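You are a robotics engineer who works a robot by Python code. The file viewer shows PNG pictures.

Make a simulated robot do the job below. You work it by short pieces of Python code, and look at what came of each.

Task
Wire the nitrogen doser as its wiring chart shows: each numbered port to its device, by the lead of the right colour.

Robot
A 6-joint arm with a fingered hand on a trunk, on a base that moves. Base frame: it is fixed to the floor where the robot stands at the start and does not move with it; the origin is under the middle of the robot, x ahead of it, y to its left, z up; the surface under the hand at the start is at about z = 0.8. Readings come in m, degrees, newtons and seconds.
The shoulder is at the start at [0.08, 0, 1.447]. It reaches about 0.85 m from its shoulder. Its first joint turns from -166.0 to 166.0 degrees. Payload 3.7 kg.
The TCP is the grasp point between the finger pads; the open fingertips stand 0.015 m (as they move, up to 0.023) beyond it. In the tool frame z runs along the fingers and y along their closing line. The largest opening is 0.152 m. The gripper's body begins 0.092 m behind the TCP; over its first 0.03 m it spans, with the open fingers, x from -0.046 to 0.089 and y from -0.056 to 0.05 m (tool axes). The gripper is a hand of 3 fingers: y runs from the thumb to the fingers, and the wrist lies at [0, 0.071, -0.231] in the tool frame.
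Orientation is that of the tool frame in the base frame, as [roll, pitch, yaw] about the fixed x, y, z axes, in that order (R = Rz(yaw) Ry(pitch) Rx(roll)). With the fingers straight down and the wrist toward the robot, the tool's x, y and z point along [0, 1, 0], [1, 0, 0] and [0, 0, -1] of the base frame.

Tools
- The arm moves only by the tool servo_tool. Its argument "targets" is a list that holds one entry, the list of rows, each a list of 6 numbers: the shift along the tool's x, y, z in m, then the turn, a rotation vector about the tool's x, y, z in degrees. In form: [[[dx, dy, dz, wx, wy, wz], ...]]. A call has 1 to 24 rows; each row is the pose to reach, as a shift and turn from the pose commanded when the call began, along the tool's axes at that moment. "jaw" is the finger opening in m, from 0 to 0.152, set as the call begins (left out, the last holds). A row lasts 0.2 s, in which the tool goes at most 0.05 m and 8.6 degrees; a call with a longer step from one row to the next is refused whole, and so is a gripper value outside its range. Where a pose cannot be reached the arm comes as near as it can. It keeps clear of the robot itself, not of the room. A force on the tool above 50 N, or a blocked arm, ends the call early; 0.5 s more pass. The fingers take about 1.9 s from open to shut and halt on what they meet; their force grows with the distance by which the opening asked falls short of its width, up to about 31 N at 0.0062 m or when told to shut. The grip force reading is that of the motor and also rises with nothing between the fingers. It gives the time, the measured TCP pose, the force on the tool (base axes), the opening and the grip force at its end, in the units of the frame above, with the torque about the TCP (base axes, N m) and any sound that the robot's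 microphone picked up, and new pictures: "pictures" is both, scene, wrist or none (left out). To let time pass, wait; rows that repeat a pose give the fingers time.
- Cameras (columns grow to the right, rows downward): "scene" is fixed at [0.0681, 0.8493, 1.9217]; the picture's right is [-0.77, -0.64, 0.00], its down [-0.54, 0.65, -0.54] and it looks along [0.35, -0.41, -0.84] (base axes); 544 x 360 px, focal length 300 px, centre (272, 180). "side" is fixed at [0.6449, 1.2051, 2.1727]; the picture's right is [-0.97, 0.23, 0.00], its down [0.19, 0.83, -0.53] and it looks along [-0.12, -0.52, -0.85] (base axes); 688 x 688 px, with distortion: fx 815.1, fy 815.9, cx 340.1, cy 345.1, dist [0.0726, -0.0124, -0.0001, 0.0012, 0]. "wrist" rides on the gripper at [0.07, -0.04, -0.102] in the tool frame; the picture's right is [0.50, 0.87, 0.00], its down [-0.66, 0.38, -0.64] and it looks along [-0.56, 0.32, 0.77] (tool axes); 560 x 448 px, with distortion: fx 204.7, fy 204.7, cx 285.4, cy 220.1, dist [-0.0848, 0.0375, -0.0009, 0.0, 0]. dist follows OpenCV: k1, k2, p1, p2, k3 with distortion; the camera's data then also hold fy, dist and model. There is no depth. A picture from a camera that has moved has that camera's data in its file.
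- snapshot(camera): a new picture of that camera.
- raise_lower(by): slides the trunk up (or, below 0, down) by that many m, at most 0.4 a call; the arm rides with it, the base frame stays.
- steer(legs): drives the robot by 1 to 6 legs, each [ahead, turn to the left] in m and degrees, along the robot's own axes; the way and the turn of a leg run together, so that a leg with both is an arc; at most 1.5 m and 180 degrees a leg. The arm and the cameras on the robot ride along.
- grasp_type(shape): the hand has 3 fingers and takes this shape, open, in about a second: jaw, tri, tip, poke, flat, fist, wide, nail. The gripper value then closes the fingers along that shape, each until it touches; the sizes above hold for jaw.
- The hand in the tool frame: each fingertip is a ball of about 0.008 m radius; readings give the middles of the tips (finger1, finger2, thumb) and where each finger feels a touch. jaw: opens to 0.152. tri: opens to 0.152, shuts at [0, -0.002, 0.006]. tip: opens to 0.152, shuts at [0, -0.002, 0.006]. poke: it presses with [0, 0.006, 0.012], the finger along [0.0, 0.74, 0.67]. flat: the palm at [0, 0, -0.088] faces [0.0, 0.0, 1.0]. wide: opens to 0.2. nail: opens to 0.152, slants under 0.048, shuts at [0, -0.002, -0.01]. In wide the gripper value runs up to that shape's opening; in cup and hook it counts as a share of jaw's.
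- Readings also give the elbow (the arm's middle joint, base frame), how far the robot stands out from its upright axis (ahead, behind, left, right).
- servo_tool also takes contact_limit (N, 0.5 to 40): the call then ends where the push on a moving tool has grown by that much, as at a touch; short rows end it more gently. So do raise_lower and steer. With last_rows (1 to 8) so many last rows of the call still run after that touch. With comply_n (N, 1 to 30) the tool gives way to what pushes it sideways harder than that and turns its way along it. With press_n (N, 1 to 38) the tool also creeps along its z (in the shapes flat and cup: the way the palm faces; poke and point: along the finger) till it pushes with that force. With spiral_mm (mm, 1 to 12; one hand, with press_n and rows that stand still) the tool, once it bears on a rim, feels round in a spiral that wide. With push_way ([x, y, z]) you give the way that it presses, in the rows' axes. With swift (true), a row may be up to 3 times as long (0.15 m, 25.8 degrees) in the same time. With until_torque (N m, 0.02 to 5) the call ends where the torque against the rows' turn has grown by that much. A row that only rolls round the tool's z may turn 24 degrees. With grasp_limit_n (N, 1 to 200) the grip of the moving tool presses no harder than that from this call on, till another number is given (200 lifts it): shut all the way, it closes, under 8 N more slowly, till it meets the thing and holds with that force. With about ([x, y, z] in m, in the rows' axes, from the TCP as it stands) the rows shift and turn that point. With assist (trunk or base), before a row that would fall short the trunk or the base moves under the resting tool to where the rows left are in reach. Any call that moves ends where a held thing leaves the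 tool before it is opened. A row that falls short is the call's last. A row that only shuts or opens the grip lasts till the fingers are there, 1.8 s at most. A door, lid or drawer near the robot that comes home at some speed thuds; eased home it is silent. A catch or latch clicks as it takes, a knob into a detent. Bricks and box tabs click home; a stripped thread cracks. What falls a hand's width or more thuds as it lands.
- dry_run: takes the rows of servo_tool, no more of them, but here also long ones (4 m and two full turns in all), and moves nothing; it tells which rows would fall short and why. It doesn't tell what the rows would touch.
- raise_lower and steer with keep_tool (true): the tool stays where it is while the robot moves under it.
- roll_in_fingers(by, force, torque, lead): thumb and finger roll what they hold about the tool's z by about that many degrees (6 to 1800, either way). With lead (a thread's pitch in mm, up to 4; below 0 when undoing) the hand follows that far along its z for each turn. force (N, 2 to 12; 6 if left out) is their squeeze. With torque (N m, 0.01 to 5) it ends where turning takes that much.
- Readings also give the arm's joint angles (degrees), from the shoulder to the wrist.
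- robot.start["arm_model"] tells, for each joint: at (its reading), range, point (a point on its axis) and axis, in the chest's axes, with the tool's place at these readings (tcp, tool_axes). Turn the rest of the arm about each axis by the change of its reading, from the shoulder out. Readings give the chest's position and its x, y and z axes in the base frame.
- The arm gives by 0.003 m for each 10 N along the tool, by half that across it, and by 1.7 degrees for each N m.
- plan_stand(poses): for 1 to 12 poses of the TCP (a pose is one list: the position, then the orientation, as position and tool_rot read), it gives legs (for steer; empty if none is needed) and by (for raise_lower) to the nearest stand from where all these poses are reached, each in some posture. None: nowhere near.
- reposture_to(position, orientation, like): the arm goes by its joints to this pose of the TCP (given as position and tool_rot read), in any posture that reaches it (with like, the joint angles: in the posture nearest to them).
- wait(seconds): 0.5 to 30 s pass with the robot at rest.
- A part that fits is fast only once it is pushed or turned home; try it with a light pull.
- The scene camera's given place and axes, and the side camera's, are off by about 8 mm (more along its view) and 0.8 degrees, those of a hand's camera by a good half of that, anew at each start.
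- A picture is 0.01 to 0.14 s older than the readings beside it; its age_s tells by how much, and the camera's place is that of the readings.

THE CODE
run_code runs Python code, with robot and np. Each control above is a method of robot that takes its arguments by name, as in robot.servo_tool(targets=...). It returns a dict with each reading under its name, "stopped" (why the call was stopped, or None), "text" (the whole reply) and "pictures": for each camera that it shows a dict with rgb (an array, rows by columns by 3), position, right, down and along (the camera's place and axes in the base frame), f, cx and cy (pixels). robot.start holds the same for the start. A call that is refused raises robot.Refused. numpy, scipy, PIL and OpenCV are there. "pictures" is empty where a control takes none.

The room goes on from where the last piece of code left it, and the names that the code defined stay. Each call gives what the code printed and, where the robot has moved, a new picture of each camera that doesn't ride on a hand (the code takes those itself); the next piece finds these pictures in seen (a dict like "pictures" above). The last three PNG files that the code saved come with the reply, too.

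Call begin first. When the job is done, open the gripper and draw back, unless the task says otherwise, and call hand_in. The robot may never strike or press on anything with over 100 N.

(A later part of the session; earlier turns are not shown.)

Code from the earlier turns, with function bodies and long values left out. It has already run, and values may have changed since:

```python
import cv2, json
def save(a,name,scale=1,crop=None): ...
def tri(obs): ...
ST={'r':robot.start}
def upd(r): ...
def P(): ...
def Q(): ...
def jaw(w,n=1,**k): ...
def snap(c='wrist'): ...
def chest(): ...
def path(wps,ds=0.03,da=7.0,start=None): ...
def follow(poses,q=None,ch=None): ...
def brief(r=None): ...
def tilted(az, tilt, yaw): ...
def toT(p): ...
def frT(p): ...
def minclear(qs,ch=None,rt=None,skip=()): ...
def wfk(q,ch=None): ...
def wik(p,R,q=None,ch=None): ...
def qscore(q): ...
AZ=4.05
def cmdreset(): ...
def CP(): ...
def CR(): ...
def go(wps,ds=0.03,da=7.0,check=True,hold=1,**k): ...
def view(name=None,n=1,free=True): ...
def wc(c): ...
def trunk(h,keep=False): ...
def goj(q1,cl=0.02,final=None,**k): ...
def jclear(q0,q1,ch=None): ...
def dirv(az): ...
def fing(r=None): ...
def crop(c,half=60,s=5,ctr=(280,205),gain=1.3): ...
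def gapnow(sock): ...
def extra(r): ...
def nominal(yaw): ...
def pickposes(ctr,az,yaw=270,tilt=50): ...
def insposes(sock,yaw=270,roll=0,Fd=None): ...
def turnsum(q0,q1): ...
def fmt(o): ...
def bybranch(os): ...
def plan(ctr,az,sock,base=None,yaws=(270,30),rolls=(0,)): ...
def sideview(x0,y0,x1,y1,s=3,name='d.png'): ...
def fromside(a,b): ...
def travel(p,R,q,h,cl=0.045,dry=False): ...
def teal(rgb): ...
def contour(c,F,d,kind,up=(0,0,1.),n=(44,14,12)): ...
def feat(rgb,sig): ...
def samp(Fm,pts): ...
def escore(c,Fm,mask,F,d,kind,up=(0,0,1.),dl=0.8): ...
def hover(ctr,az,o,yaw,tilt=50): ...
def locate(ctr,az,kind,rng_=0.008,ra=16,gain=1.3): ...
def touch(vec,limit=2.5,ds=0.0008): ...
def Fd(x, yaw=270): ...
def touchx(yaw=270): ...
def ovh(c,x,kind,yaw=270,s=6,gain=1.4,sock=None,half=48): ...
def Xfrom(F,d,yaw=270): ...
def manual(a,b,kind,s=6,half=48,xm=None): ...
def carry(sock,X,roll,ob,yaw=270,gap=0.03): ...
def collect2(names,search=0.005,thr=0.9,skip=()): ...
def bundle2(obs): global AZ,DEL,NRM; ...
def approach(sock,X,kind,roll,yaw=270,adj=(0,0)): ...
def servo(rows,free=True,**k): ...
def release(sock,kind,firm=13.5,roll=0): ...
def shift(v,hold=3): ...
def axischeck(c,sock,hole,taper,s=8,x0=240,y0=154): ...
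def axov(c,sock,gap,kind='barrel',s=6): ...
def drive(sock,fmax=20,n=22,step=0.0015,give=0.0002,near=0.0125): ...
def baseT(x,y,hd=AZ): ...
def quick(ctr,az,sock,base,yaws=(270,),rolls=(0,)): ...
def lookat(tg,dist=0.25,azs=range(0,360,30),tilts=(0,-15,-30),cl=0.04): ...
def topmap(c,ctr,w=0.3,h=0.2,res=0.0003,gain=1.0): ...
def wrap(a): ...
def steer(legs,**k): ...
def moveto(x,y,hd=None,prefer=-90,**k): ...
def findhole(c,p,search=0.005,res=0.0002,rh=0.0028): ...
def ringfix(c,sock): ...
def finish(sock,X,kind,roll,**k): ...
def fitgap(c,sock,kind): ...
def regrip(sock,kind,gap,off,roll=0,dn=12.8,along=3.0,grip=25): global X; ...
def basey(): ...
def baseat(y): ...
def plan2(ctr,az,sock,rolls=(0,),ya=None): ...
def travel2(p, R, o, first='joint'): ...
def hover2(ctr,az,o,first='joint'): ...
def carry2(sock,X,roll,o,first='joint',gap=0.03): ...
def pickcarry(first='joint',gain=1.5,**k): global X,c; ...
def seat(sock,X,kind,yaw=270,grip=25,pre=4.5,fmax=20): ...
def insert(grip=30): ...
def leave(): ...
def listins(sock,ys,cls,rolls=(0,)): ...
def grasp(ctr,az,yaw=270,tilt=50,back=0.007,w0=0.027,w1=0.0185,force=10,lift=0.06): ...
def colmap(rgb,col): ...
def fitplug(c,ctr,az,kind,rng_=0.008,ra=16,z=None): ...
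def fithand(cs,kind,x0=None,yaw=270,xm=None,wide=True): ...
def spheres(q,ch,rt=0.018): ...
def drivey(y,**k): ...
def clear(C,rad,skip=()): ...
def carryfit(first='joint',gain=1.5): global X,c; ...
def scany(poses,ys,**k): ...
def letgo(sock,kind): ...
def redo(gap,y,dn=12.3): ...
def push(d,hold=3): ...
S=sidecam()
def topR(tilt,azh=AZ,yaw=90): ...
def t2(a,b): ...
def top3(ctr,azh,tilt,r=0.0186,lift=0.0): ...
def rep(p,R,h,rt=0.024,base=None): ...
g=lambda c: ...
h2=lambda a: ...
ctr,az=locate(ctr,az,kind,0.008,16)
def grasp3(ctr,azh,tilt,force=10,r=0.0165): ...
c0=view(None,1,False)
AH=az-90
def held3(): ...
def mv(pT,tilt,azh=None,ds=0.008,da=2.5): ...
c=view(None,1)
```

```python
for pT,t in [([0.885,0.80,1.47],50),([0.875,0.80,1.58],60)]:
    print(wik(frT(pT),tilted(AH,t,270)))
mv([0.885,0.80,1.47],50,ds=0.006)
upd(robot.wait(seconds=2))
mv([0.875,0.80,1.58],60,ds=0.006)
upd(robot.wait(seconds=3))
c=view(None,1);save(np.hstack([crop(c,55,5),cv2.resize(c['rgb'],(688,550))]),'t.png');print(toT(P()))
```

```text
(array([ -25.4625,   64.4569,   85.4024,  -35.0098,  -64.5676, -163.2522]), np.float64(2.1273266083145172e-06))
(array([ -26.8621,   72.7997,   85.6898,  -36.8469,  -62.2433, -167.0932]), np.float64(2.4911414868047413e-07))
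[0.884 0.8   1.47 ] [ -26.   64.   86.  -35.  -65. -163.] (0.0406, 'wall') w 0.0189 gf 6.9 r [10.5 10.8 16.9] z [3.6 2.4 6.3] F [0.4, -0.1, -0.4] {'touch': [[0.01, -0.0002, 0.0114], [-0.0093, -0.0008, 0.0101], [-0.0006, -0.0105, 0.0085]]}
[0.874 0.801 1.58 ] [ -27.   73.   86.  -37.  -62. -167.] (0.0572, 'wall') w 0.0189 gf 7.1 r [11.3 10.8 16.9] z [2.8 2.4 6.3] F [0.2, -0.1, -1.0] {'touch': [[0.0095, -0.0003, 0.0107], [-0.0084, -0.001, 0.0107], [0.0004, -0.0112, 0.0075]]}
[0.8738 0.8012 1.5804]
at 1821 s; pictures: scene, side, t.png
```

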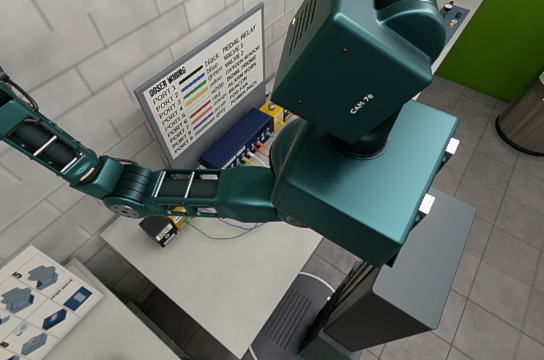

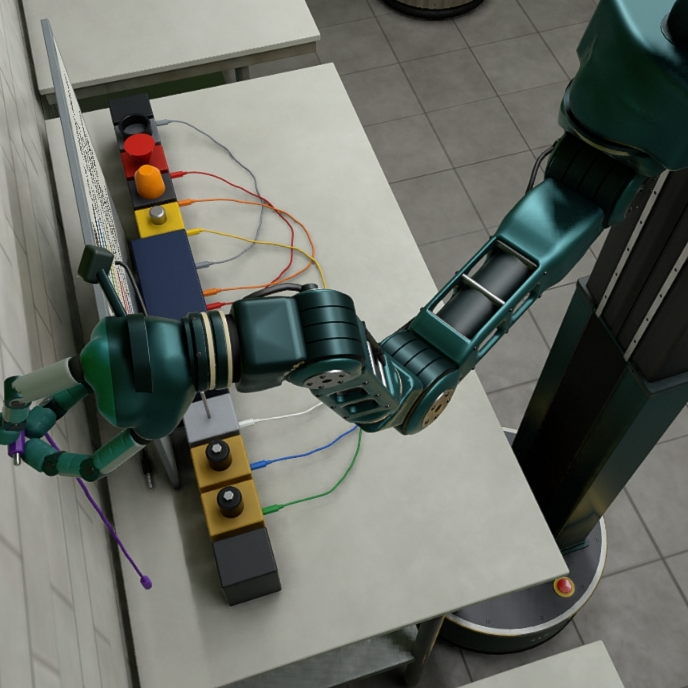

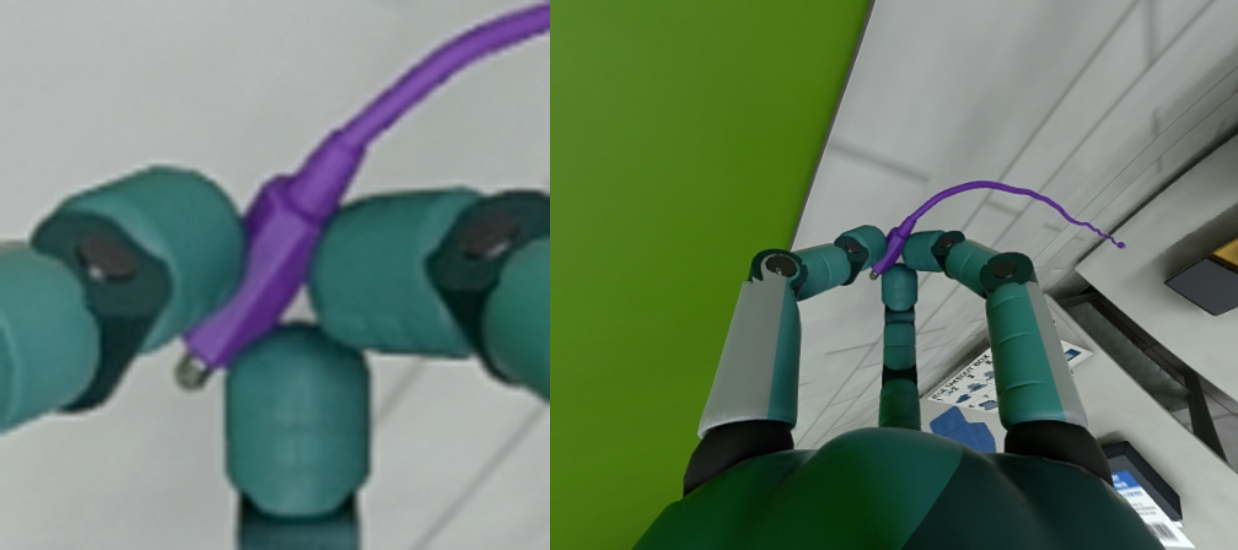

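```python
pp,e=tri([(wc(c),(464.8,199.4)),(S,(146,583))]);print(toT(pp),e)
if pp[2]>0.935:
    steer([[-0.2,0]]);fing();held3();steer([[-0.22,0]]);fing();held3();print(toT(P()),toT([*chest()[:2],0]))
c=view(None,1);save(np.hstack([crop(c,55,5),cv2.resize(c['rgb'],(688,550))]),'t.png')
```

```text
[0.8939 0.7376 0.984 ] [0.47, 0.77]
w 0.0189 gf 6.6 r [11.3 10.8 16.9] z [2.8 2.4 6.3] F [0.2, -0.5, -0.3] {'touch': [[0.0099, 0.0003, 0.0109], [-0.0098, -0.0005, 0.0102], [0.0005, -0.0109, 0.0085]]}
w 0.0189 gf 6.9 r [11.3 10.8 16.9] z [2.8 2.4 6.3] F [-0.1, 0.2, -0.4] {'touch': [[0.0098, 0.0001, 0.0121], [-0.009, -0.0004, 0.0106], [-0.0003, -0.0111, 0.0074]]}
[0.4663 0.7829 1.5768] [-0.2554  0.5708  0.    ]
at 1828 s; pictures: scene, side, t.png
```

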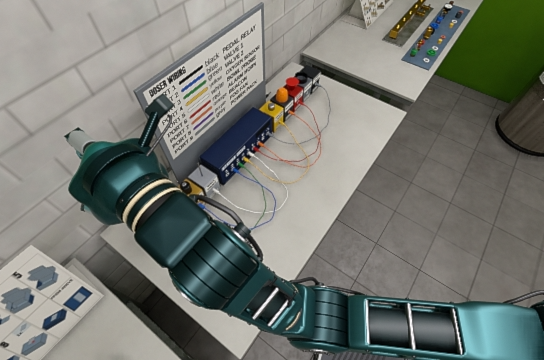

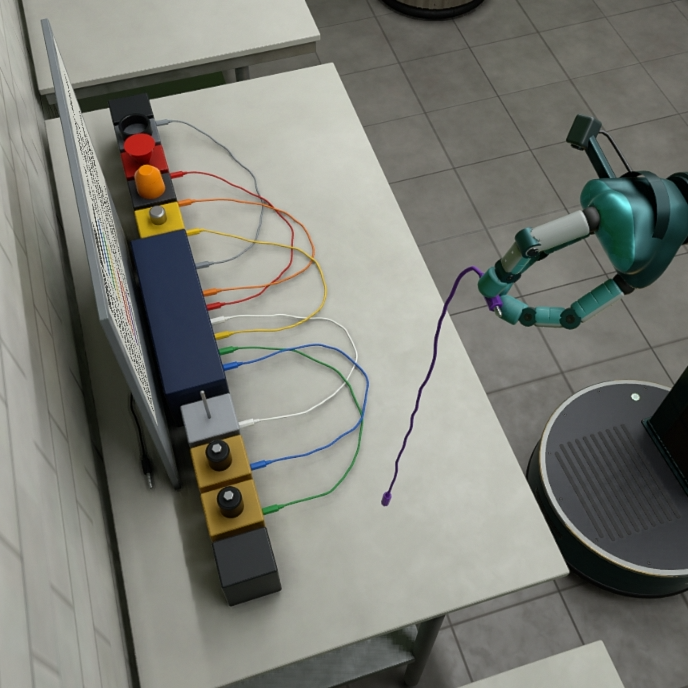

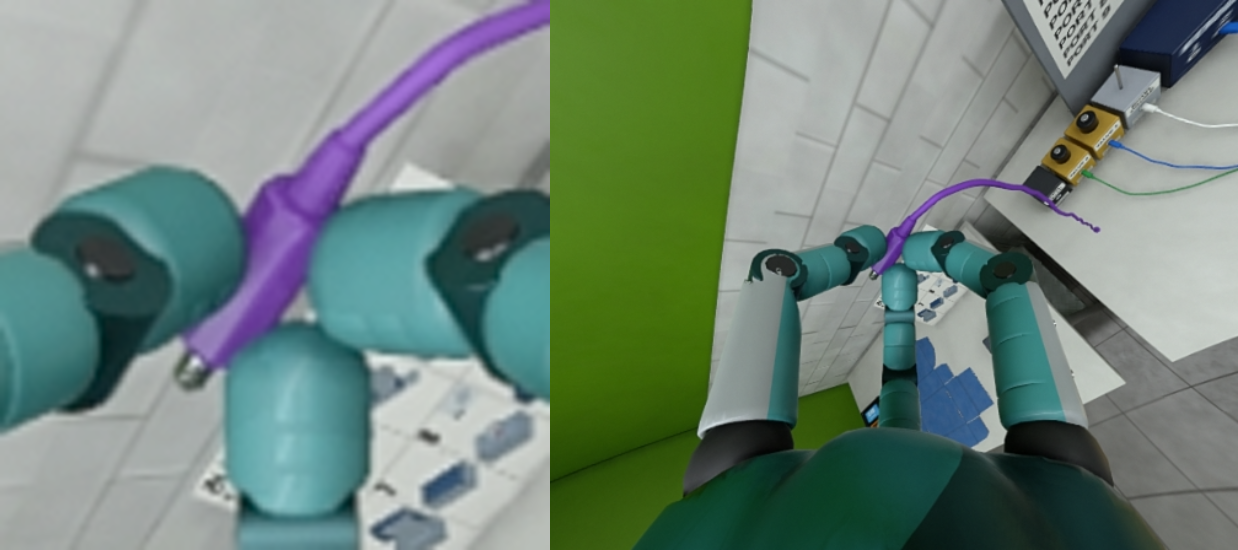

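```python
ch=list(chest());ch[2]=1.375
st=(CP()+[0,0,1.375-chest()[2]],CR())
W=[(frT([0.40,0.55,1.475]),tilted(-22,58,270)),(frT([0.37,0.27,1.46]),tilted(-52,55,270)),(frT([0.355,0.33,1.38]),tilted(-48,50,270)),(frT([0.34,0.52,1.12]),tilted(-32,30,270)),(frT([0.34,0.70,0.88]),tilted(-20,3,270)),(frT([0.34,0.73,0.815]),tilted(-20,3,270))]
s0=st;q=Q()
for w in W:
    qs,es=follow(path([w],0.01,3,start=s0),q,ch);q=qs[-1];s0=w;print(es.max().round(4),q.round(),round(qscore(qs)),minclear(qs[::3],ch))
```

```text
0.0323 [ -10.   68.  109.  -39.  -79. -172.] 0 (0.1079, 'column')
0.0323 [  17.   70.   94.  -43.  -73. -169.] 0 (0.1079, 'column')
0.0 [  12.   59.  108.  -43.  -80. -171.] 1 (0.1079, 'column')
0.0 [  -6.   29.  114.  -41.  -83. -156.] 1 (0.1079, 'column')
0.0 [ -18.   32.   67.  -31.  -68. -132.] 17 (0.0812, 'table')
0.0 [ -21.   37.   43.  -38.  -54. -117.] 21 (0.0087, 'table')
at 1828 s; pictures: none, as the robot has not moved
```

```python
W=[(frT([0.44,0.74,1.475]),tilted(-14,58,270)),(frT([0.41,0.55,1.475]),tilted(-38,58,270)),(frT([0.375,0.27,1.46]),tilted(-66,55,270)),(frT([0.36,0.33,1.38]),tilted(-62,50,270)),(frT([0.34,0.52,1.12]),tilted(-42,30,270)),(frT([0.34,0.70,0.88]),tilted(-22,3,270)),(frT([0.34,0.73,0.815]),tilted(-20,3,270))]
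s0=st;q=Q();ok=True
for w in W:
    qs,es=follow(path([w],0.01,3,start=s0),q,ch);q=qs[-1];s0=w;print(es.max().round(4),q.round(),round(qscore(qs)),minclear(qs[::3],ch));ok&=es.max()<1e-3
if ok:
    trunk(1.375);held3()
    go(W[:3],ds=0.012,da=2.5);fing();held3();upd(robot.wait(seconds=3))
    c=view(None,1);save(np.hstack([crop(c,55,5),cv2.resize(c['rgb'],(688,550))]),'t.png')
```

```text
0.0 [ -29.   73.   86.  -54.  -68. -163.] 6 (0.1079, 'column')
0.0 [ -16.   71.   94.  -63.  -74. -166.] 6 (0.1079, 'column')
0.0 [  12.   74.   80.  -64.  -73. -156.] 6 (0.1079, 'column')
0.0 [   7.   62.   95.  -63.  -79. -160.] 12 (0.1079, 'column')
0.0 [  -9.   32.  108.  -52.  -86. -148.] 12 (0.1079, 'column')
0.0 [ -18.   32.   66.  -32.  -69. -130.] 25 (0.0812, 'table')
0.0 [ -21.   37.   43.  -38.  -54. -117.] 21 (0.0087, 'table')
w 0.0189 gf 7.1 r [11.3 10.8 16.9] z [2.8 2.4 6.3] F [-0.1, 0.4, 0.0] {'touch': [[0.0099, -0.0002, 0.0107], [-0.0085, -0.0011, 0.0108], [0.0, -0.0112, 0.0087]]}
at 1848 s; pictures: scene, side, t.png
```

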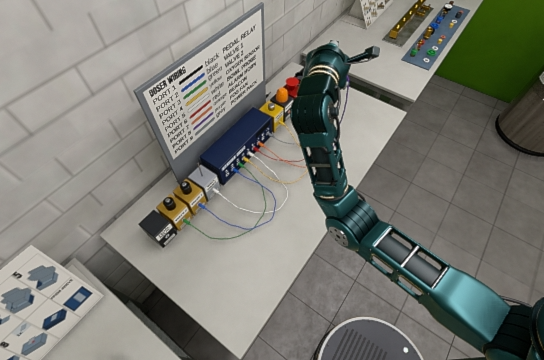

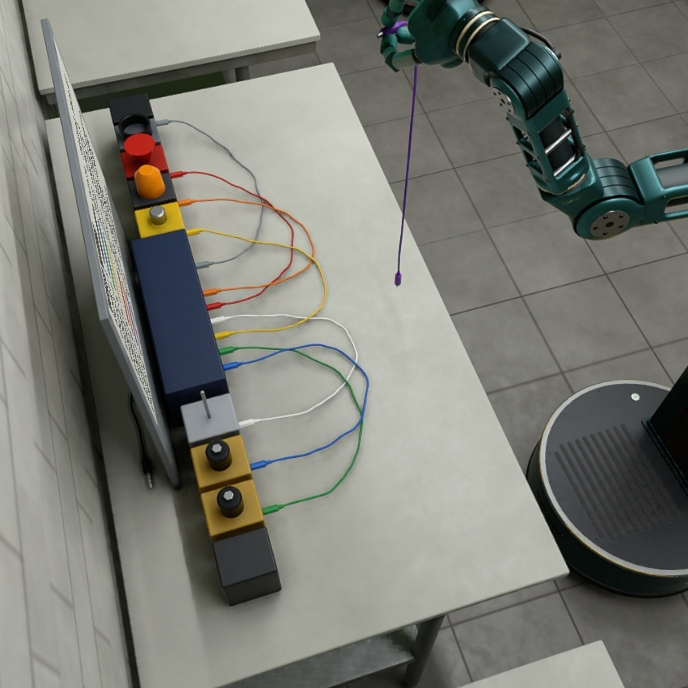

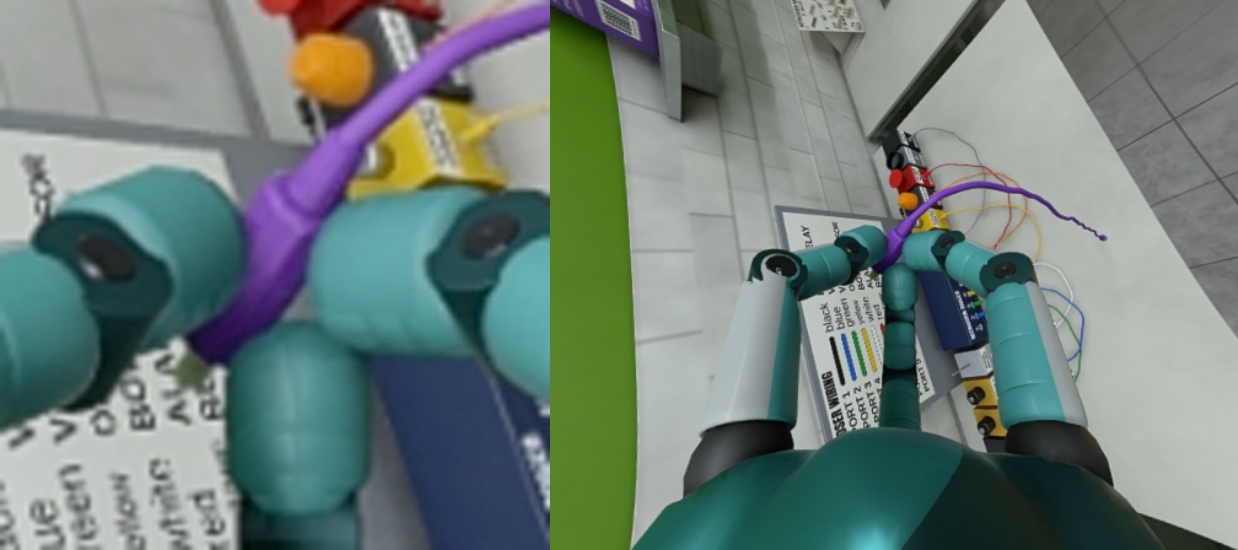

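```python
print(toT(tri([(wc(c),((1102-550)/1.2286,238/1.2286)),(S,(398,279))])[0]))
go([(frT([0.40,0.27,1.45]),tilted(-64,55,270)),(frT([0.395,0.31,1.39]),tilted(-62,50,270)),(frT([0.39,0.40,1.30]),tilted(-54,42,270))],ds=0.006,da=2);fing();held3()
a=snap('side')['rgb'].copy()
go([(frT([0.37,0.54,1.12]),tilted(-42,30,270)),(frT([0.35,0.70,0.92]),tilted(-22,6,270))],ds=0.01,da=2.5);fing();held3()
save(a,'a.png')
```

```text
[0.3284 0.2506 0.8715]
w 0.0189 gf 7.4 r [11.3 10.8 16.9] z [2.8 2.4 6.3] F [0.2, 0.2, -0.7] {'touch': [[0.01, 0.0, 0.0109], [-0.0089, -0.0019, 0.0096], [0.0008, -0.0109, 0.0082]]}
w 0.0189 gf 7.1 r [10.3 10.8 16.9] z [3.2 2.4 6.3] F [0.3, -0.2, -0.1] {'touch': [[0.0104, 0.0003, 0.0113], [-0.0095, -0.0004, 0.0098], [0.0009, -0.0106, 0.0077]]}
at 1870 s; pictures: scene, side, a.png
```

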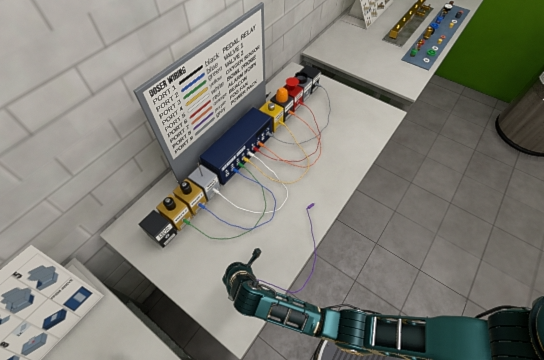

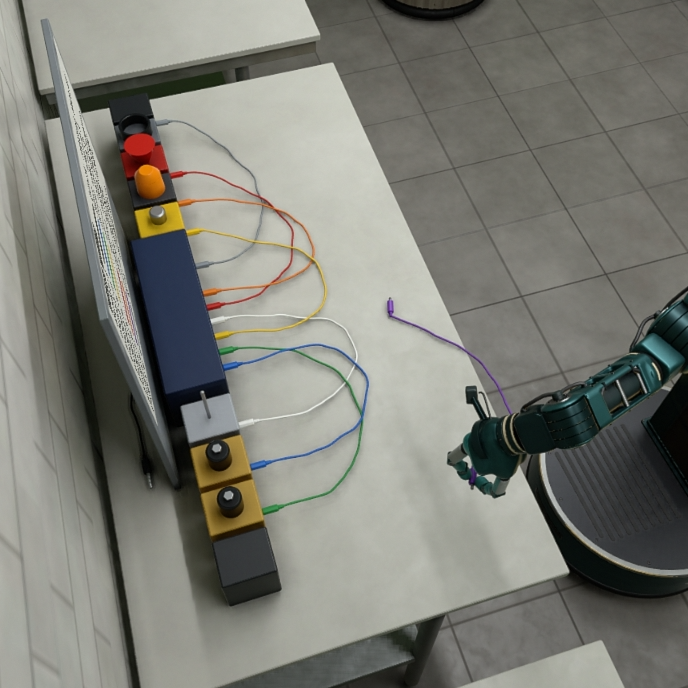

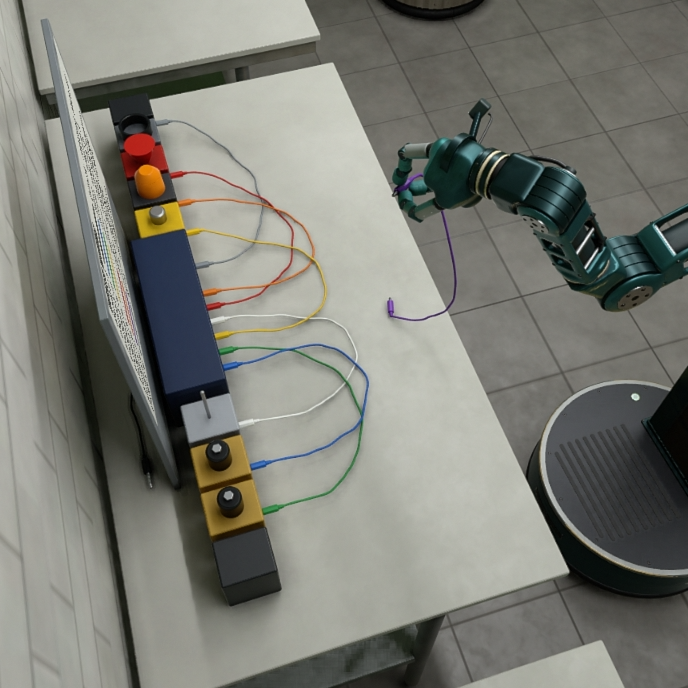

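```python
steer([[0.10,0]]);held3()
R=tilted(-20,0,270)
go([(frT([0.46,0.77,0.87]),R)],ds=0.006,da=2);held3()
go([(frT([0.46,0.775,0.828]),R)],ds=0.005,da=2);held3()
a=touch([0,0,-0.017],2.0);print(a,P());fing()
go([(CP()+[0,0,0.0005],CR())],free=False)
jaw(0.0,3,free=False,grasp_limit_n=2);jaw(0.032,5,free=False);fing()
go([(CP()+[0,0,0.08],CR())],ds=0.01,free=False);cmdreset();c=view(None,2);save(crop(c,80,4),'t.png')
```

```text
Traceback (most recent call last):
  File "code149", line 4, in <module>
    go([(frT([0.46,0.775,0.828]),R)],ds=0.005,da=2);held3()
    ~~^^^^^^^^^^^^^^^^^^^^^^^^^^^^^^^^^^^^^^^^^^^^^
  File "code18", line 37, in go
    i=int(np.argmax(es));raise RuntimeError(f'path bad: err {es.max():.4f} at {i}/{len(es)} q={qs[i].round()} jump {jump:.0f}')
                         ^^^^^^^^^^^^^^^^^^^^^^^^^^^^^^^^^^^^^^^^^^^^^^^^^^^^^^^^^^^^^^^^^^^^^^^^^^^^^^^^^^^^^^^^^^^^^^^^^^^^^^
RuntimeError: path bad: err 0.0137 at 8/9 q=[ -23.   59.    2.  -46.  -40. -100.] jump 8
at 1875 s; pictures: scene, side
```

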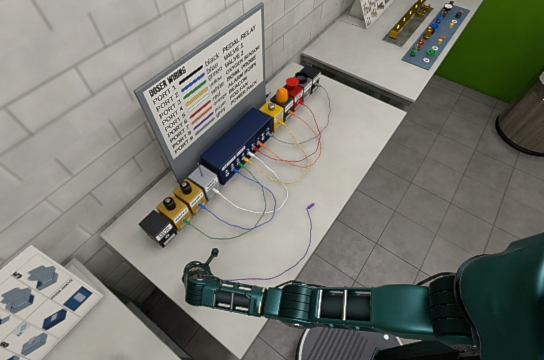

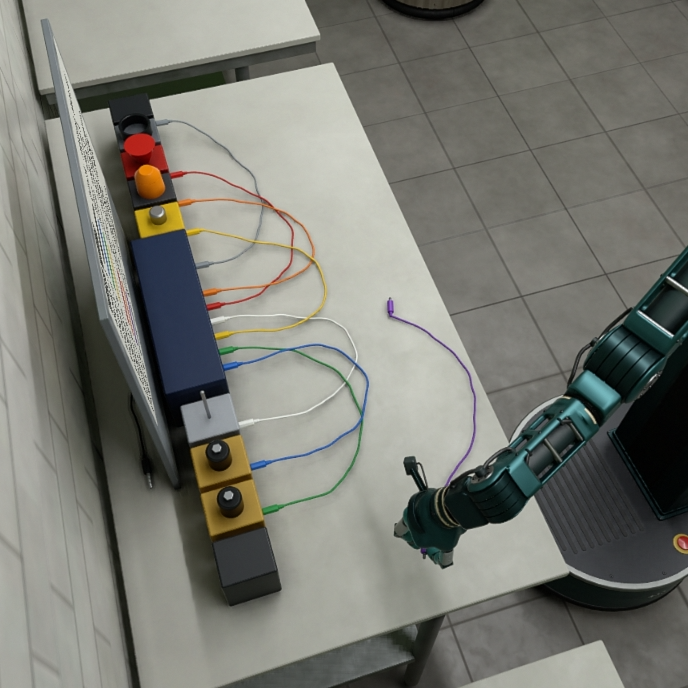

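```python
upd(robot.raise_lower(by=-0.14,keep_tool=True));cmdreset();brief();held3()
go([(frT([0.46,0.775,0.828]),R)],ds=0.005,da=2);held3()
a=touch([0,0,-0.017],2.0);print(a,P());fing()
go([(CP()+[0,0,0.0005],CR())],free=False)
jaw(0.032,5,free=False);fing()
go([(CP()+[0,0,0.08],CR())],ds=0.01,free=False);cmdreset();c=view(None,2);save(crop(c,80,4),'t.png')
```

```text
p [0.4021, 0.7997, 0.8701] rot [-179.7, 0.2, -109.9] F [-0.9, 0.6, 0.4] w 0.0189 gf 7.3 q [-23.0, 46.0, 69.0, -29.0, -86.0, -136.0] ch [-0.202, 0.56, 1.239, 6.073] stop None
True [0.4038 0.8054 0.8161]
w 0.0195 gf 8.7 r [10.3 10.8 17.3] z [3.2 2.4 5.1] F [0.0, -0.2, 0.4] {'touch': [[0.0086, 0.0, 0.0101], [-0.0088, -0.0005, 0.0102], [0.0005, -0.0111, 0.0074]]}
w 0.0321 gf 0.1 r [24.3 24.7 25.3] z [5.4 5.4 5.9] F [0.0, 0.0, -0.1] {}
at 1889 s; pictures: scene, side, t.png
```

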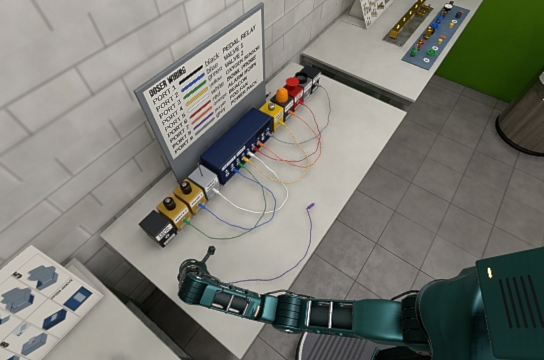

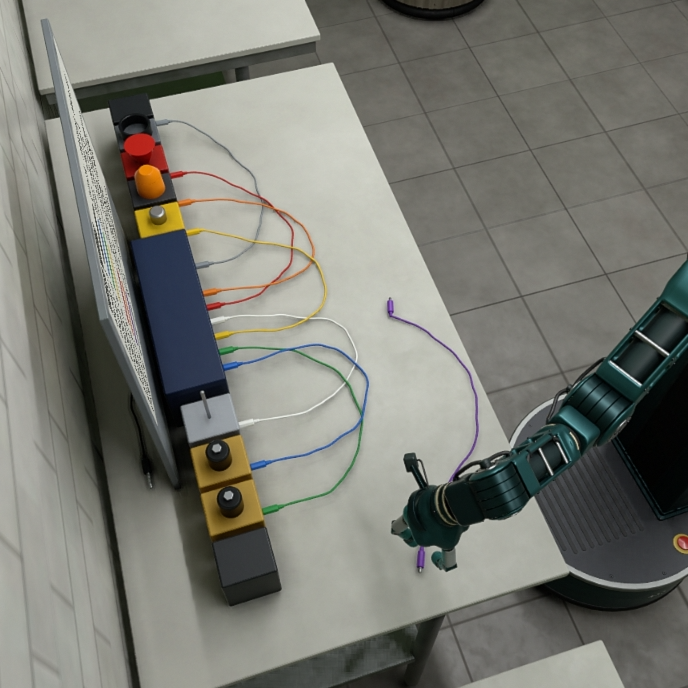

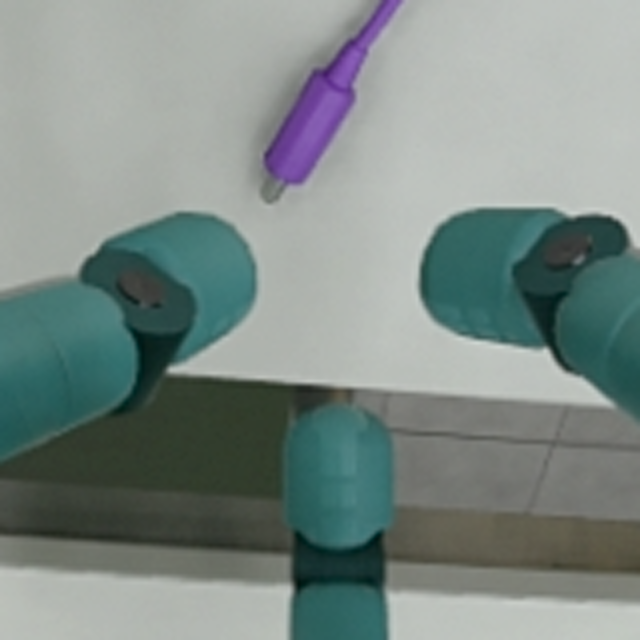

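```python
trunk(1.42);goj(np.array([60,15,110,-12,-85,-160.]),0.04)
d=(0-toT([*chest()[:2],0])[0])/toT(dirv(chest()[3]))[0];steer([[d,0]]);steer([[0,wrap(AZ+90-chest()[3])]])
if abs(wrap(AZ+90-chest()[3]))>0.7: steer([[0,wrap(AZ+90-chest()[3])]])
print(toT([*chest()[:2],0]),chest())
COL='purple'; ST['sv']=(0,0,1); ctr,az=fromside((390.5,306.5),(390,297)); print(toT(ctr),az); kind='barrel'; sock='8'
roll,oa,ob=plan2(ctr,az,sock)
L=listins(sock,[-0.25,-0.2,-0.15,0.1,0.15,0.18,0.2,0.25],-1)
```

```text
[0.0012 0.578  0.    ] (-0.0396, 0.5766, 1.4166, np.float64(93.61779322226013))
[0.3458 0.2673 0.8065] -102.76872295214783
26 roll 0 | y=0.58 h=1.250 m=26 cl=0.050 q=[107, 26, 78, -90, -89, -103] | y=-0.21 h=1.150 m=23 cl=0.046 q=[57, 35, 88, -48, -46, -141] | turn 108
26 roll 0 | y=0.58 h=1.250 m=26 cl=0.050 q=[107, 26, 78, -90, -89, -103] | y=-0.21 h=1.150 m=23 cl=0.046 q=[57, 35, 88, -48, -46, -141] | turn 108
0 roll 0 y=-0.25 h=1.150 m=22 cl=0.056 q=[53, 38, 81, -54, -47, -135]
1 roll 0 y=-0.20 h=1.200 m=19 cl=0.062 q=[58, 31, 84, -53, -40, -134]
2 roll 0 y=-0.15 h=1.200 m=16 cl=0.062 q=[64, 27, 91, -43, -39, -143]
3 roll 0 y=0.10 h=1.250 m=1 cl=0.062 q=[99, 18, 94, -158, 26, -20]
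4 roll 0 y=0.15 h=1.200 m=12 cl=0.062 q=[106, 22, 99, -152, 37, -24]
5 roll 0 y=0.18 h=1.200 m=13 cl=0.057 q=[110, 24, 96, -145, 37, -30]
6 roll 0 y=0.20 h=1.200 m=14 cl=0.049 q=[112, 25, 94, -141, 38, -33]
at 1903 s; pictures: scene, side
```

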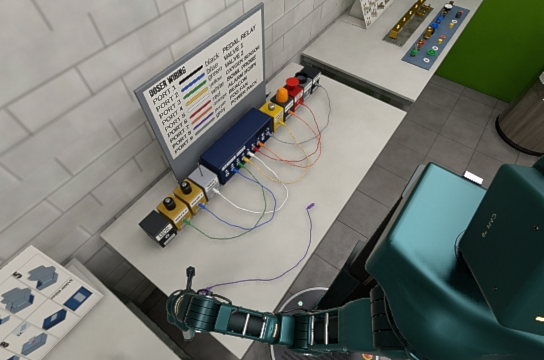

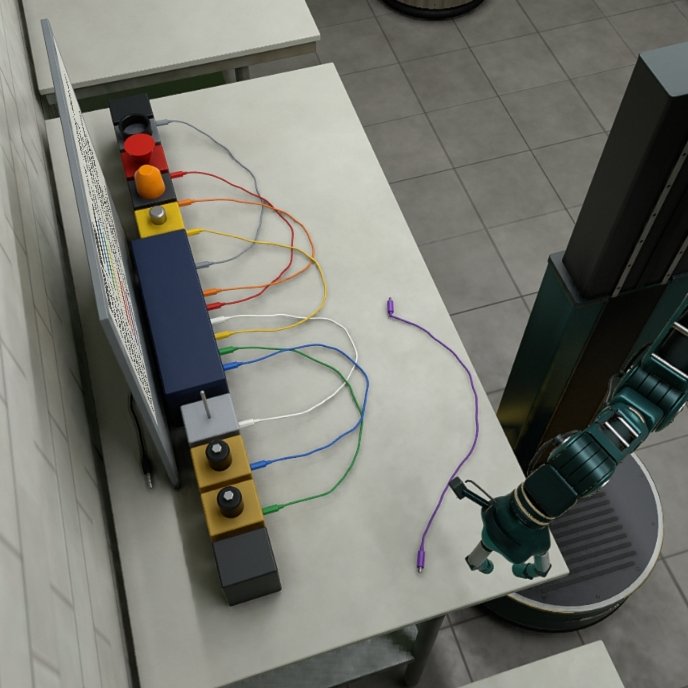

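```python
ob=L[5]; hover2(ctr,az,oa); ctr,az=locate(ctr,az,kind,0.01,24)
```

```text
plug [0.3248 0.2894 0.8065] -103.1 score 1.55 moved [-1.3 -1.7  0. ]
at 1909 s; pictures: scene, side, t.png
```

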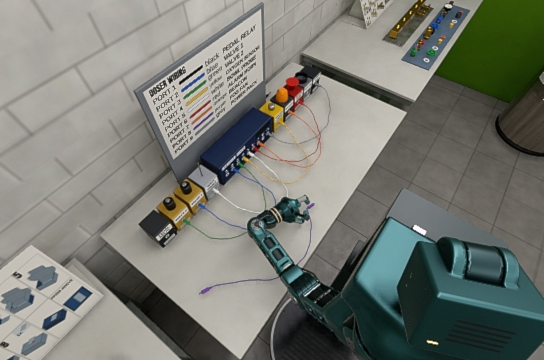

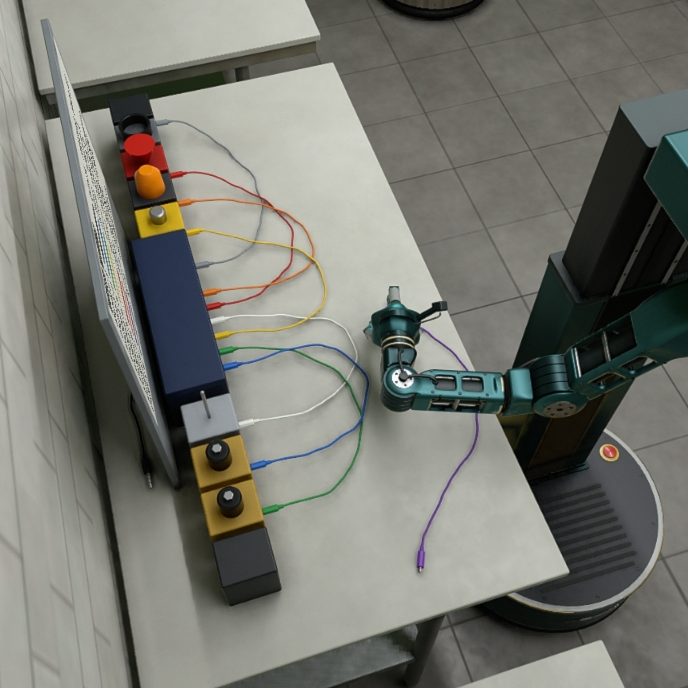

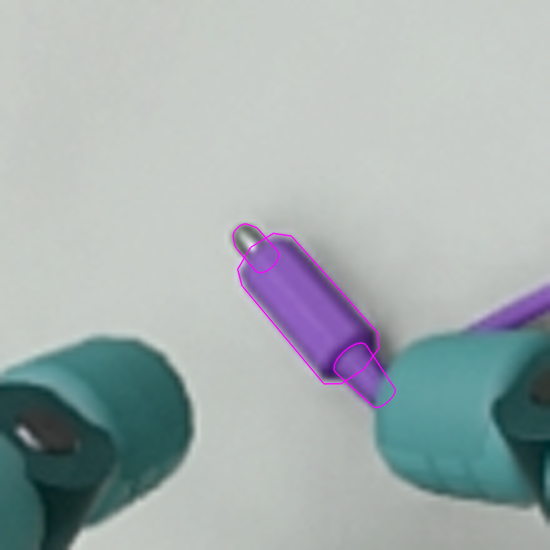

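```python
pickcarry(first='joint',gain=1.6)
```

```text
w 0.0122 gf 9.9 r [12.5 12.2  4. ] z [5.4 5.5 1.5] F [-0.17, -0.13, -0.02] {'touch': [[0.0059, 0.0082, 0.0067], [-0.0057, 0.0089, 0.0057], None]}
touches True 0.8208 True 0.8197 nominal 0.8186 asked 0.007
w 0.0122 gf 9.8 r [12.5 12.2  4. ] z [5.4 5.5 1.5] F [0.12, -0.17, 0.23] {'touch': [[0.0058, 0.0076, 0.0063], [-0.006, 0.0078, 0.0065], None]}
inhand lat,along,down,tilt,yaw [-0.4  3.8 14.3 46.   1.9] score 1.09 xm -0.1
Traceback (most recent call last):
  File "code71", line 46, in carry2
    F,d=Fd(X);ps=insposes(sock,270,roll,(F,d));travel2(*ps[0],o,first);fing()
                                               ~~~~~~~^^^^^^^^^^^^^^^^
  File "code71", line 38, in travel2
    travel(p+sh+[0,0,0.02],R,q,o['h']+0.02);drivey(o['y']);go([(p+[0,0,0.02],R)]);trunk(o['h']);return
    ~~~~~~^^^^^^^^^^^^^^^^^^^^^^^^^^^^^^^^^
  File "code39", line 10, in travel
    r=repost(np.array(p)+[0,0,chest()[2]-h],R,q,cl=cl-0.01)
  File "code27", line 5, in repost
    r=upd(robot.reposture_to(position=list(map(float,p)),orientation=list(map(float,rpy(R))),like=q7(q)));cmdreset()
          ~~~~~~~~~~~~~~~~~~^^^^^^^^^^^^^^^^^^^^^^^^^^^^^^^^^^^^^^^^^^^^^^^^^^^^^^^^^^^^^^^^^^^^^^^^^^^^
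Refused: it found no way there; nothing moved
at 1924 s; pictures: scene, side
```

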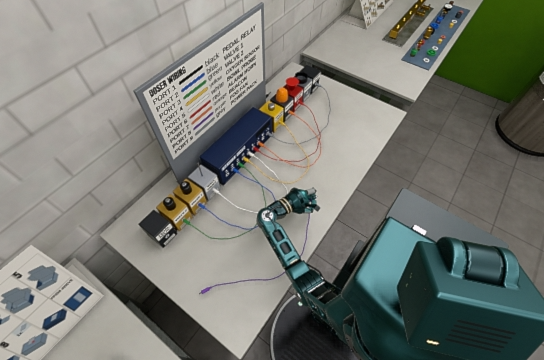

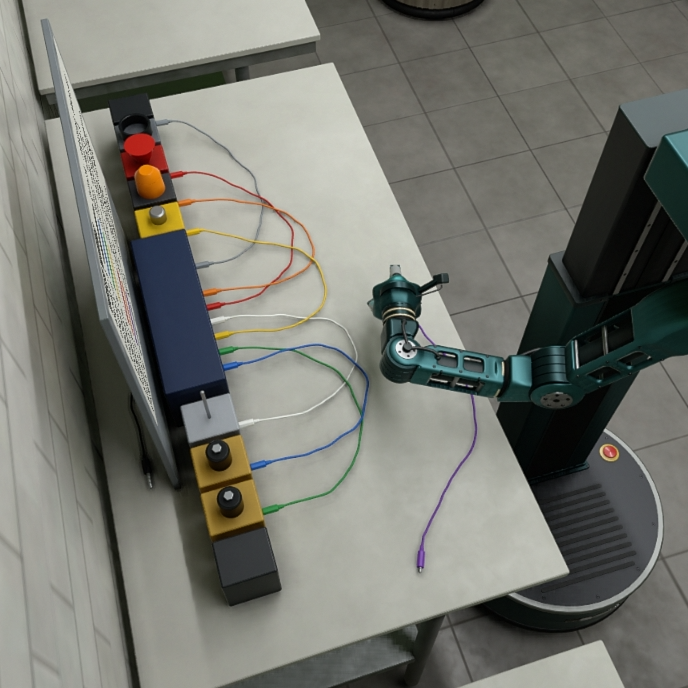

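```python
fing();brief()
q0=Q();q1=ob['q0']
for t in np.linspace(0,1,9): p_,R_=wfk(q0+(q1-q0)*t);print(round(t,2),toT(p_).round(3),R_[:,2].round(2))
qm=np.array([110,32,90,-100,-40,-85.]);print(toT(wfk(qm)[0]),wfk(qm)[1][:,2],wfk(qm)[1][:,1],jclear(q0,qm),jclear(qm,q1))
for t in np.linspace(0,1,6): p_,R_=wfk(qm+(q1-qm)*t);print(round(t,2),toT(p_).round(3),R_[:,2].round(2))
```

```text
w 0.0122 gf 9.8 r [12.5 12.2  4. ] z [5.4 5.5 1.5] F [0.12, -0.17, 0.23] {'touch': [[0.0058, 0.0076, 0.0063], [-0.006, 0.0078, 0.0065], None]}
p [0.3246, 0.2942, 0.8798] rot [-130.0, 0.1, 166.9] F [-0.4, -0.3, -0.4] w 0.0122 gf 9.8 q [113.0, 26.0, 75.0, -89.0, -84.0, -101.0] ch [-0.039, 0.577, 1.25, 93.601] stop None
0.0 [0.346 0.271 0.879] [-0.17 -0.75 -0.64]
0.12 [0.411 0.252 0.931] [ 0.11 -0.86 -0.49]
0.25 [0.475 0.259 0.981] [ 0.38 -0.86 -0.34]
0.38 [0.533 0.29  1.02 ] [ 0.62 -0.76 -0.22]
0.5 [0.581 0.337 1.041] [ 0.79 -0.58 -0.18]
0.62 [0.614 0.39  1.042] [ 0.9  -0.38 -0.22]
0.75 [0.63  0.441 1.023] [ 0.92 -0.19 -0.33]
0.88 [0.628 0.484 0.991] [ 0.87 -0.04 -0.5 ]
1.0 [0.609 0.515 0.951] [ 0.74  0.05 -0.67]
[0.5454 0.295  1.1229] [ 0.6311 -0.7632 -0.1386] [ 0.149   0.2946 -0.9439] (0.0485, 'column') (0.0562, 'column')
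0.0 [0.545 0.295 1.123] [ 0.63 -0.76 -0.14]
0.2 [0.586 0.34  1.138] [ 0.8  -0.6  -0.05]
0.4 [0.619 0.394 1.124] [ 0.92 -0.39 -0.08]
0.6 [0.637 0.446 1.083] [ 0.95 -0.2  -0.23]
0.8 [0.634 0.487 1.021] [ 0.9  -0.04 -0.44]
1.0 [0.609 0.515 0.951] [ 0.74  0.05 -0.67]
at 1924 s; pictures: none, as the robot has not moved
```

```python
qm=q0+(q1-q0)*0.45
qs=[q0+(qm-q0)*t for t in np.linspace(0,1,16)[1:]]
go([wfk(q) for q in qs],ds=0.02,da=5,check=False);brief();fing()
carryfit(first='joint',gain=1.6)
```

```text
STOPPED stopped in row 8: the held thing left the tool; the commanded pose is now the measured one
p [0.371, 0.2817, 0.9165] rot [-122.7, 6.2, 177.2] F [-0.1, -0.1, -0.3] w 0.0122 gf 9.7 q [112.0, 26.0, 77.0, -94.0, -74.0, -95.0] ch [-0.039, 0.577, 1.25, 93.601] stop stopped in row 8: the held thing left the tool; the commanded pose is now the measured one
w 0.0122 gf 9.7 r [12.5 12.2  4. ] z [5.4 5.5 1.5] F [-0.1, -0.1, -0.3] {'touch': [[0.0056, 0.0082, 0.0057], [-0.0051, 0.0086, 0.0058], None]}
base T [0.001 0.179] 94.6
w 0.0123 gf 9.2 r [12.5 12.2  4. ] z [5.4 5.5 1.5] F [0.2, 0.0, 0.5] {'touch': [[0.0047, 0.0067, 0.0063], [-0.0065, 0.0079, 0.0058], None]}
w 0.0123 gf 9.9 r [12.5 12.2  4. ] z [5.4 5.5 1.5] F [0.37, 0.13, -0.43] {'touch': [[0.0048, 0.0068, 0.0064], [-0.0062, 0.0075, 0.0063], None]}
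p [0.6439, 0.1627, 0.8617] rot [-134.1, 0.0, -83.9] F [-0.3, 0.0, 0.2] w 0.0123 gf 9.9 q [109.0, 31.0, 77.0, -135.0, 30.0, -42.0] ch [-0.012, 0.18, 1.2, 94.549] stop None
ring off [-0.6  0.6] 0.99
inhand lat,along,down,tilt,yaw [-0.7  4.3 15.  44.8  2. ] score 1.09 xm -0.5
at 1941 s; pictures: scene, side, t.png
```

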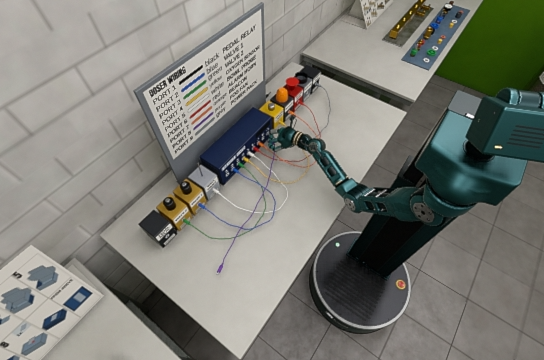

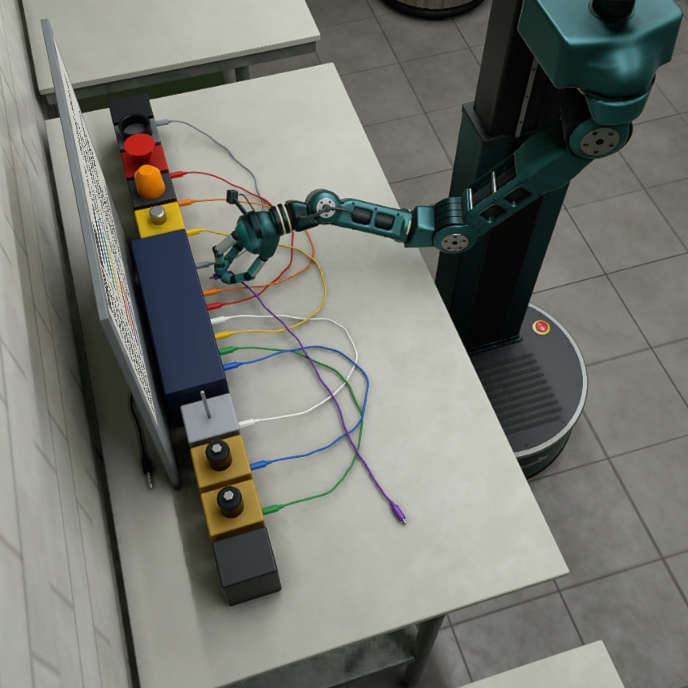

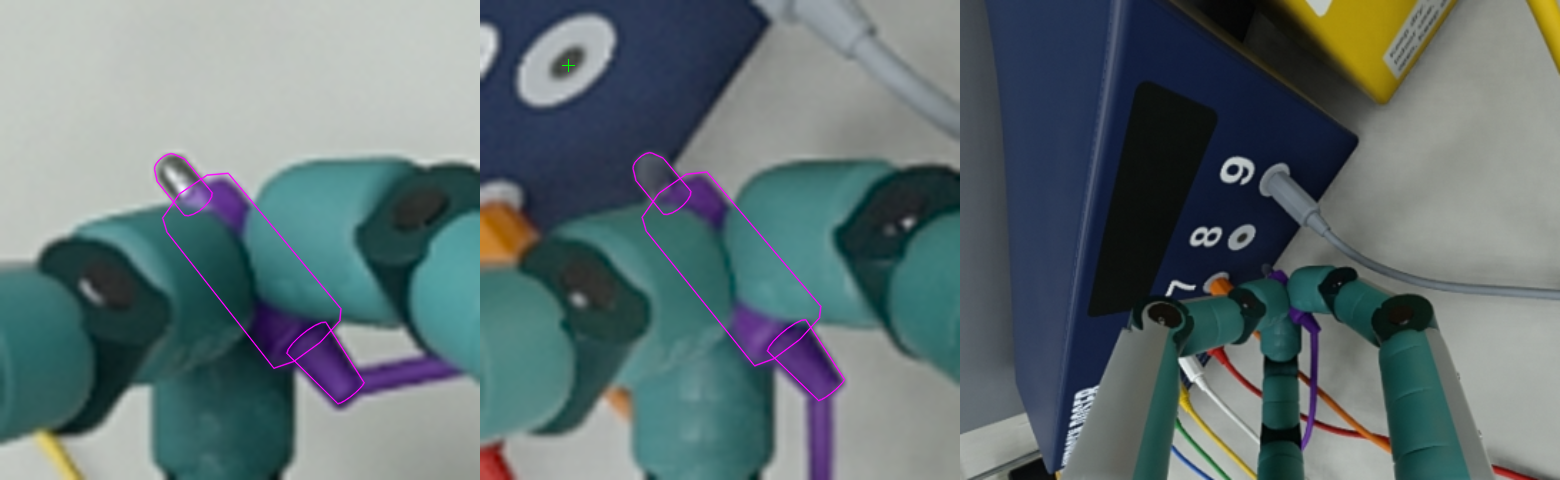

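```python
ok=insert(grip=28)
print(ok)
```

```text
ring off [ 0.2 -0.3] 0.98
stopped True pin depth mm 1.2
w 0.012 gf 10.5 r [11.3 11.7  4. ] z [5.2 5.3 1.5] F [-0.69, 0.23, -0.21] {'touch': [[0.0048, 0.007, 0.0055], [-0.0054, 0.0069, 0.0072], None]}
27.7:2.7(0.7,0.4) 26.8:4.1(0.7,0.2) 26.6:5.2(0.4,0.8) depth 3.8 26.8:3.2(0.3,0.8) eased 27.1:0.2(0.3,-0.2) lowered 26.9:0.5(-0.1,0.5)
w 0.01 gf 28.2 r [11.3 11.6  2.1] z [ 5.2  5.1 -2.1] F [-0.18, 0.23, 0.08] {'touch': [[0.0063, 0.0073, 0.0105], [-0.0062, 0.0083, 0.012], None]}
  >> ['heard: snap']
29.1:4.0(0.3,-0.8) 28.8:5.7(-0.2,-1.0) 26.2:6.3(0.0,-0.1) 25.4:8.7(0.5,0.0) 25.0:11.6(1.0,0.2) 23.1:12.7(0.2,-0.5) 22.3:12.2(0.8,0.1) 20.2:12.2(1.1,0.5) 18.7:12.6(1.5,1.1) 16.6:12.9(1.4,2.0) 15.2:12.1(1.8,1.4) 13.2:11.9(1.2,0.9) snap 12.6:14.9(1.4,1.1) 13.1:14.6(1.2,1.2)
w 0.0103 gf 28.3 r [11.6 11.9  2.1] z [ 3.8  4.2 -2.1] F [-14.64, 0.21, 1.24] {'touch': [[0.0048, 0.0059, 0.0077], [-0.0052, 0.0071, 0.0085], None]}
SNAP
unloaded [-0.3  0.4  2. ] back 11 [1.1 1.  1.1]
w 0.0169 gf 0.0 r [16.5 15.6 17.7] z [5.7 5.8 6.5] F [-0.3, -0.24, -0.23] {}
True
at 1994 s; pictures: scene, side, f.png
```

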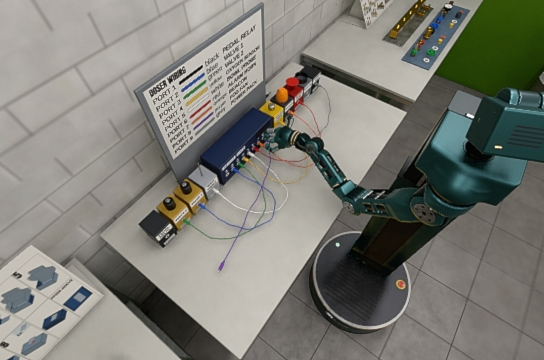

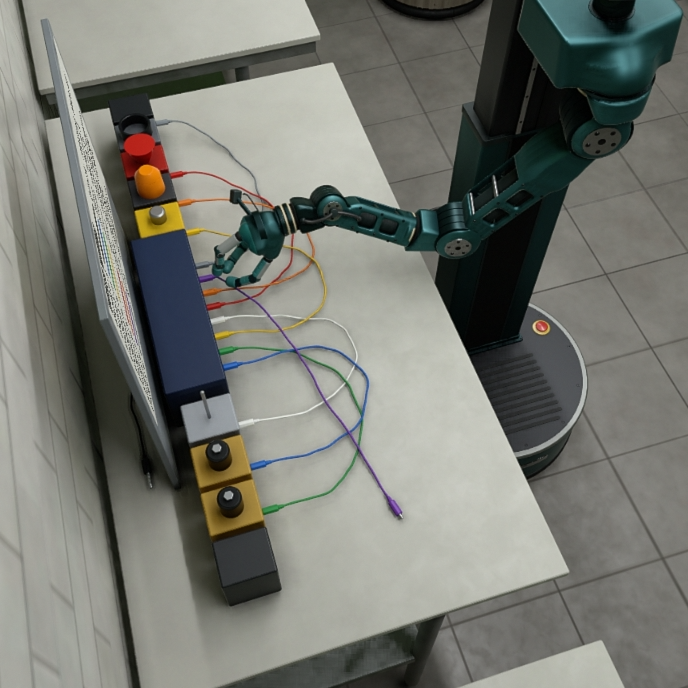

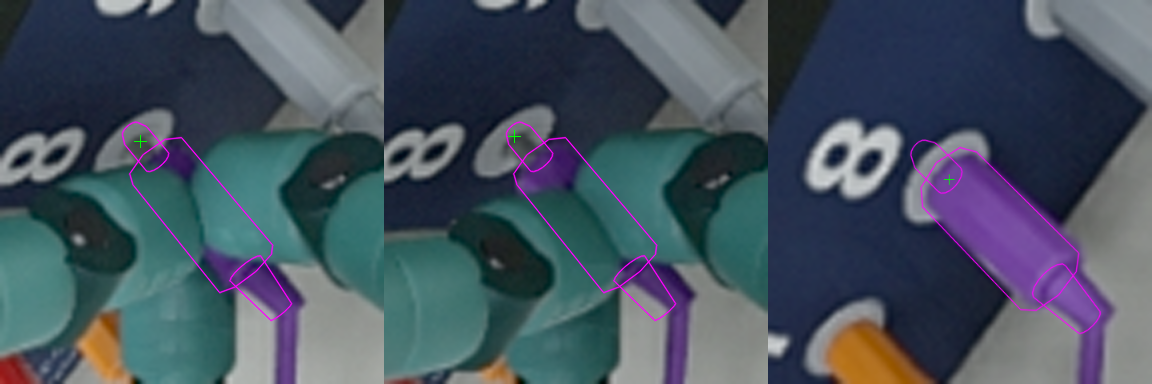

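```python
COL='purple'; ST['sv']=(0,0,1); ctr,az=fromside((396.3,509),(402,519)); print(toT(ctr),az); kind='barrel'; sock='fan'
roll,oa,ob=plan2(ctr,az,sock)
L=listins(sock,[-0.42,-0.25,-0.2,-0.15],1)
for o in scany(pickposes(ctr,az),[0.1,0.18,0.25,0.3,0.35,0.4,0.5]): print(o['y'],fmt(o))
```

```text
[0.4799 0.6797 0.8065] 103.50535565328298
21 roll 0 | y=0.25 h=1.150 m=25 cl=0.054 q=[81, 46, 62, 90, -90, 108] | y=-0.20 h=1.200 m=14 cl=0.051 q=[112, 23, 97, 36, -38, 149] | turn 102
21 roll 0 | y=0.20 h=1.150 m=16 cl=0.054 q=[76, 48, 57, 89, -85, 105] | y=-0.20 h=1.200 m=14 cl=0.051 q=[112, 23, 97, 36, -38, 149] | turn 102
0 roll 0 y=-0.42 h=1.250 m=3 cl=0.067 q=[80, 17, 96, 156, 27, 22]
1 roll 0 y=-0.25 h=1.200 m=12 cl=0.063 q=[105, 21, 101, 24, -37, 160]
2 roll 0 y=-0.20 h=1.200 m=14 cl=0.052 q=[112, 23, 97, 35, -38, 150]
0.18 h=1.150 m=8 cl=0.054 q=[74, 50, 54, 88, -83, 104]
0.25 h=1.150 m=25 cl=0.054 q=[81, 46, 61, 90, -90, 108]
0.3 h=1.150 m=20 cl=0.054 q=[86, 45, 64, 92, -95, 109]
0.35 h=1.150 m=14 cl=0.054 q=[92, 45, 64, 94, -100, 109]
0.4 h=1.150 m=9 cl=0.054 q=[97, 46, 62, 95, -106, 109]
at 1994 s; pictures: none, as the robot has not moved
```

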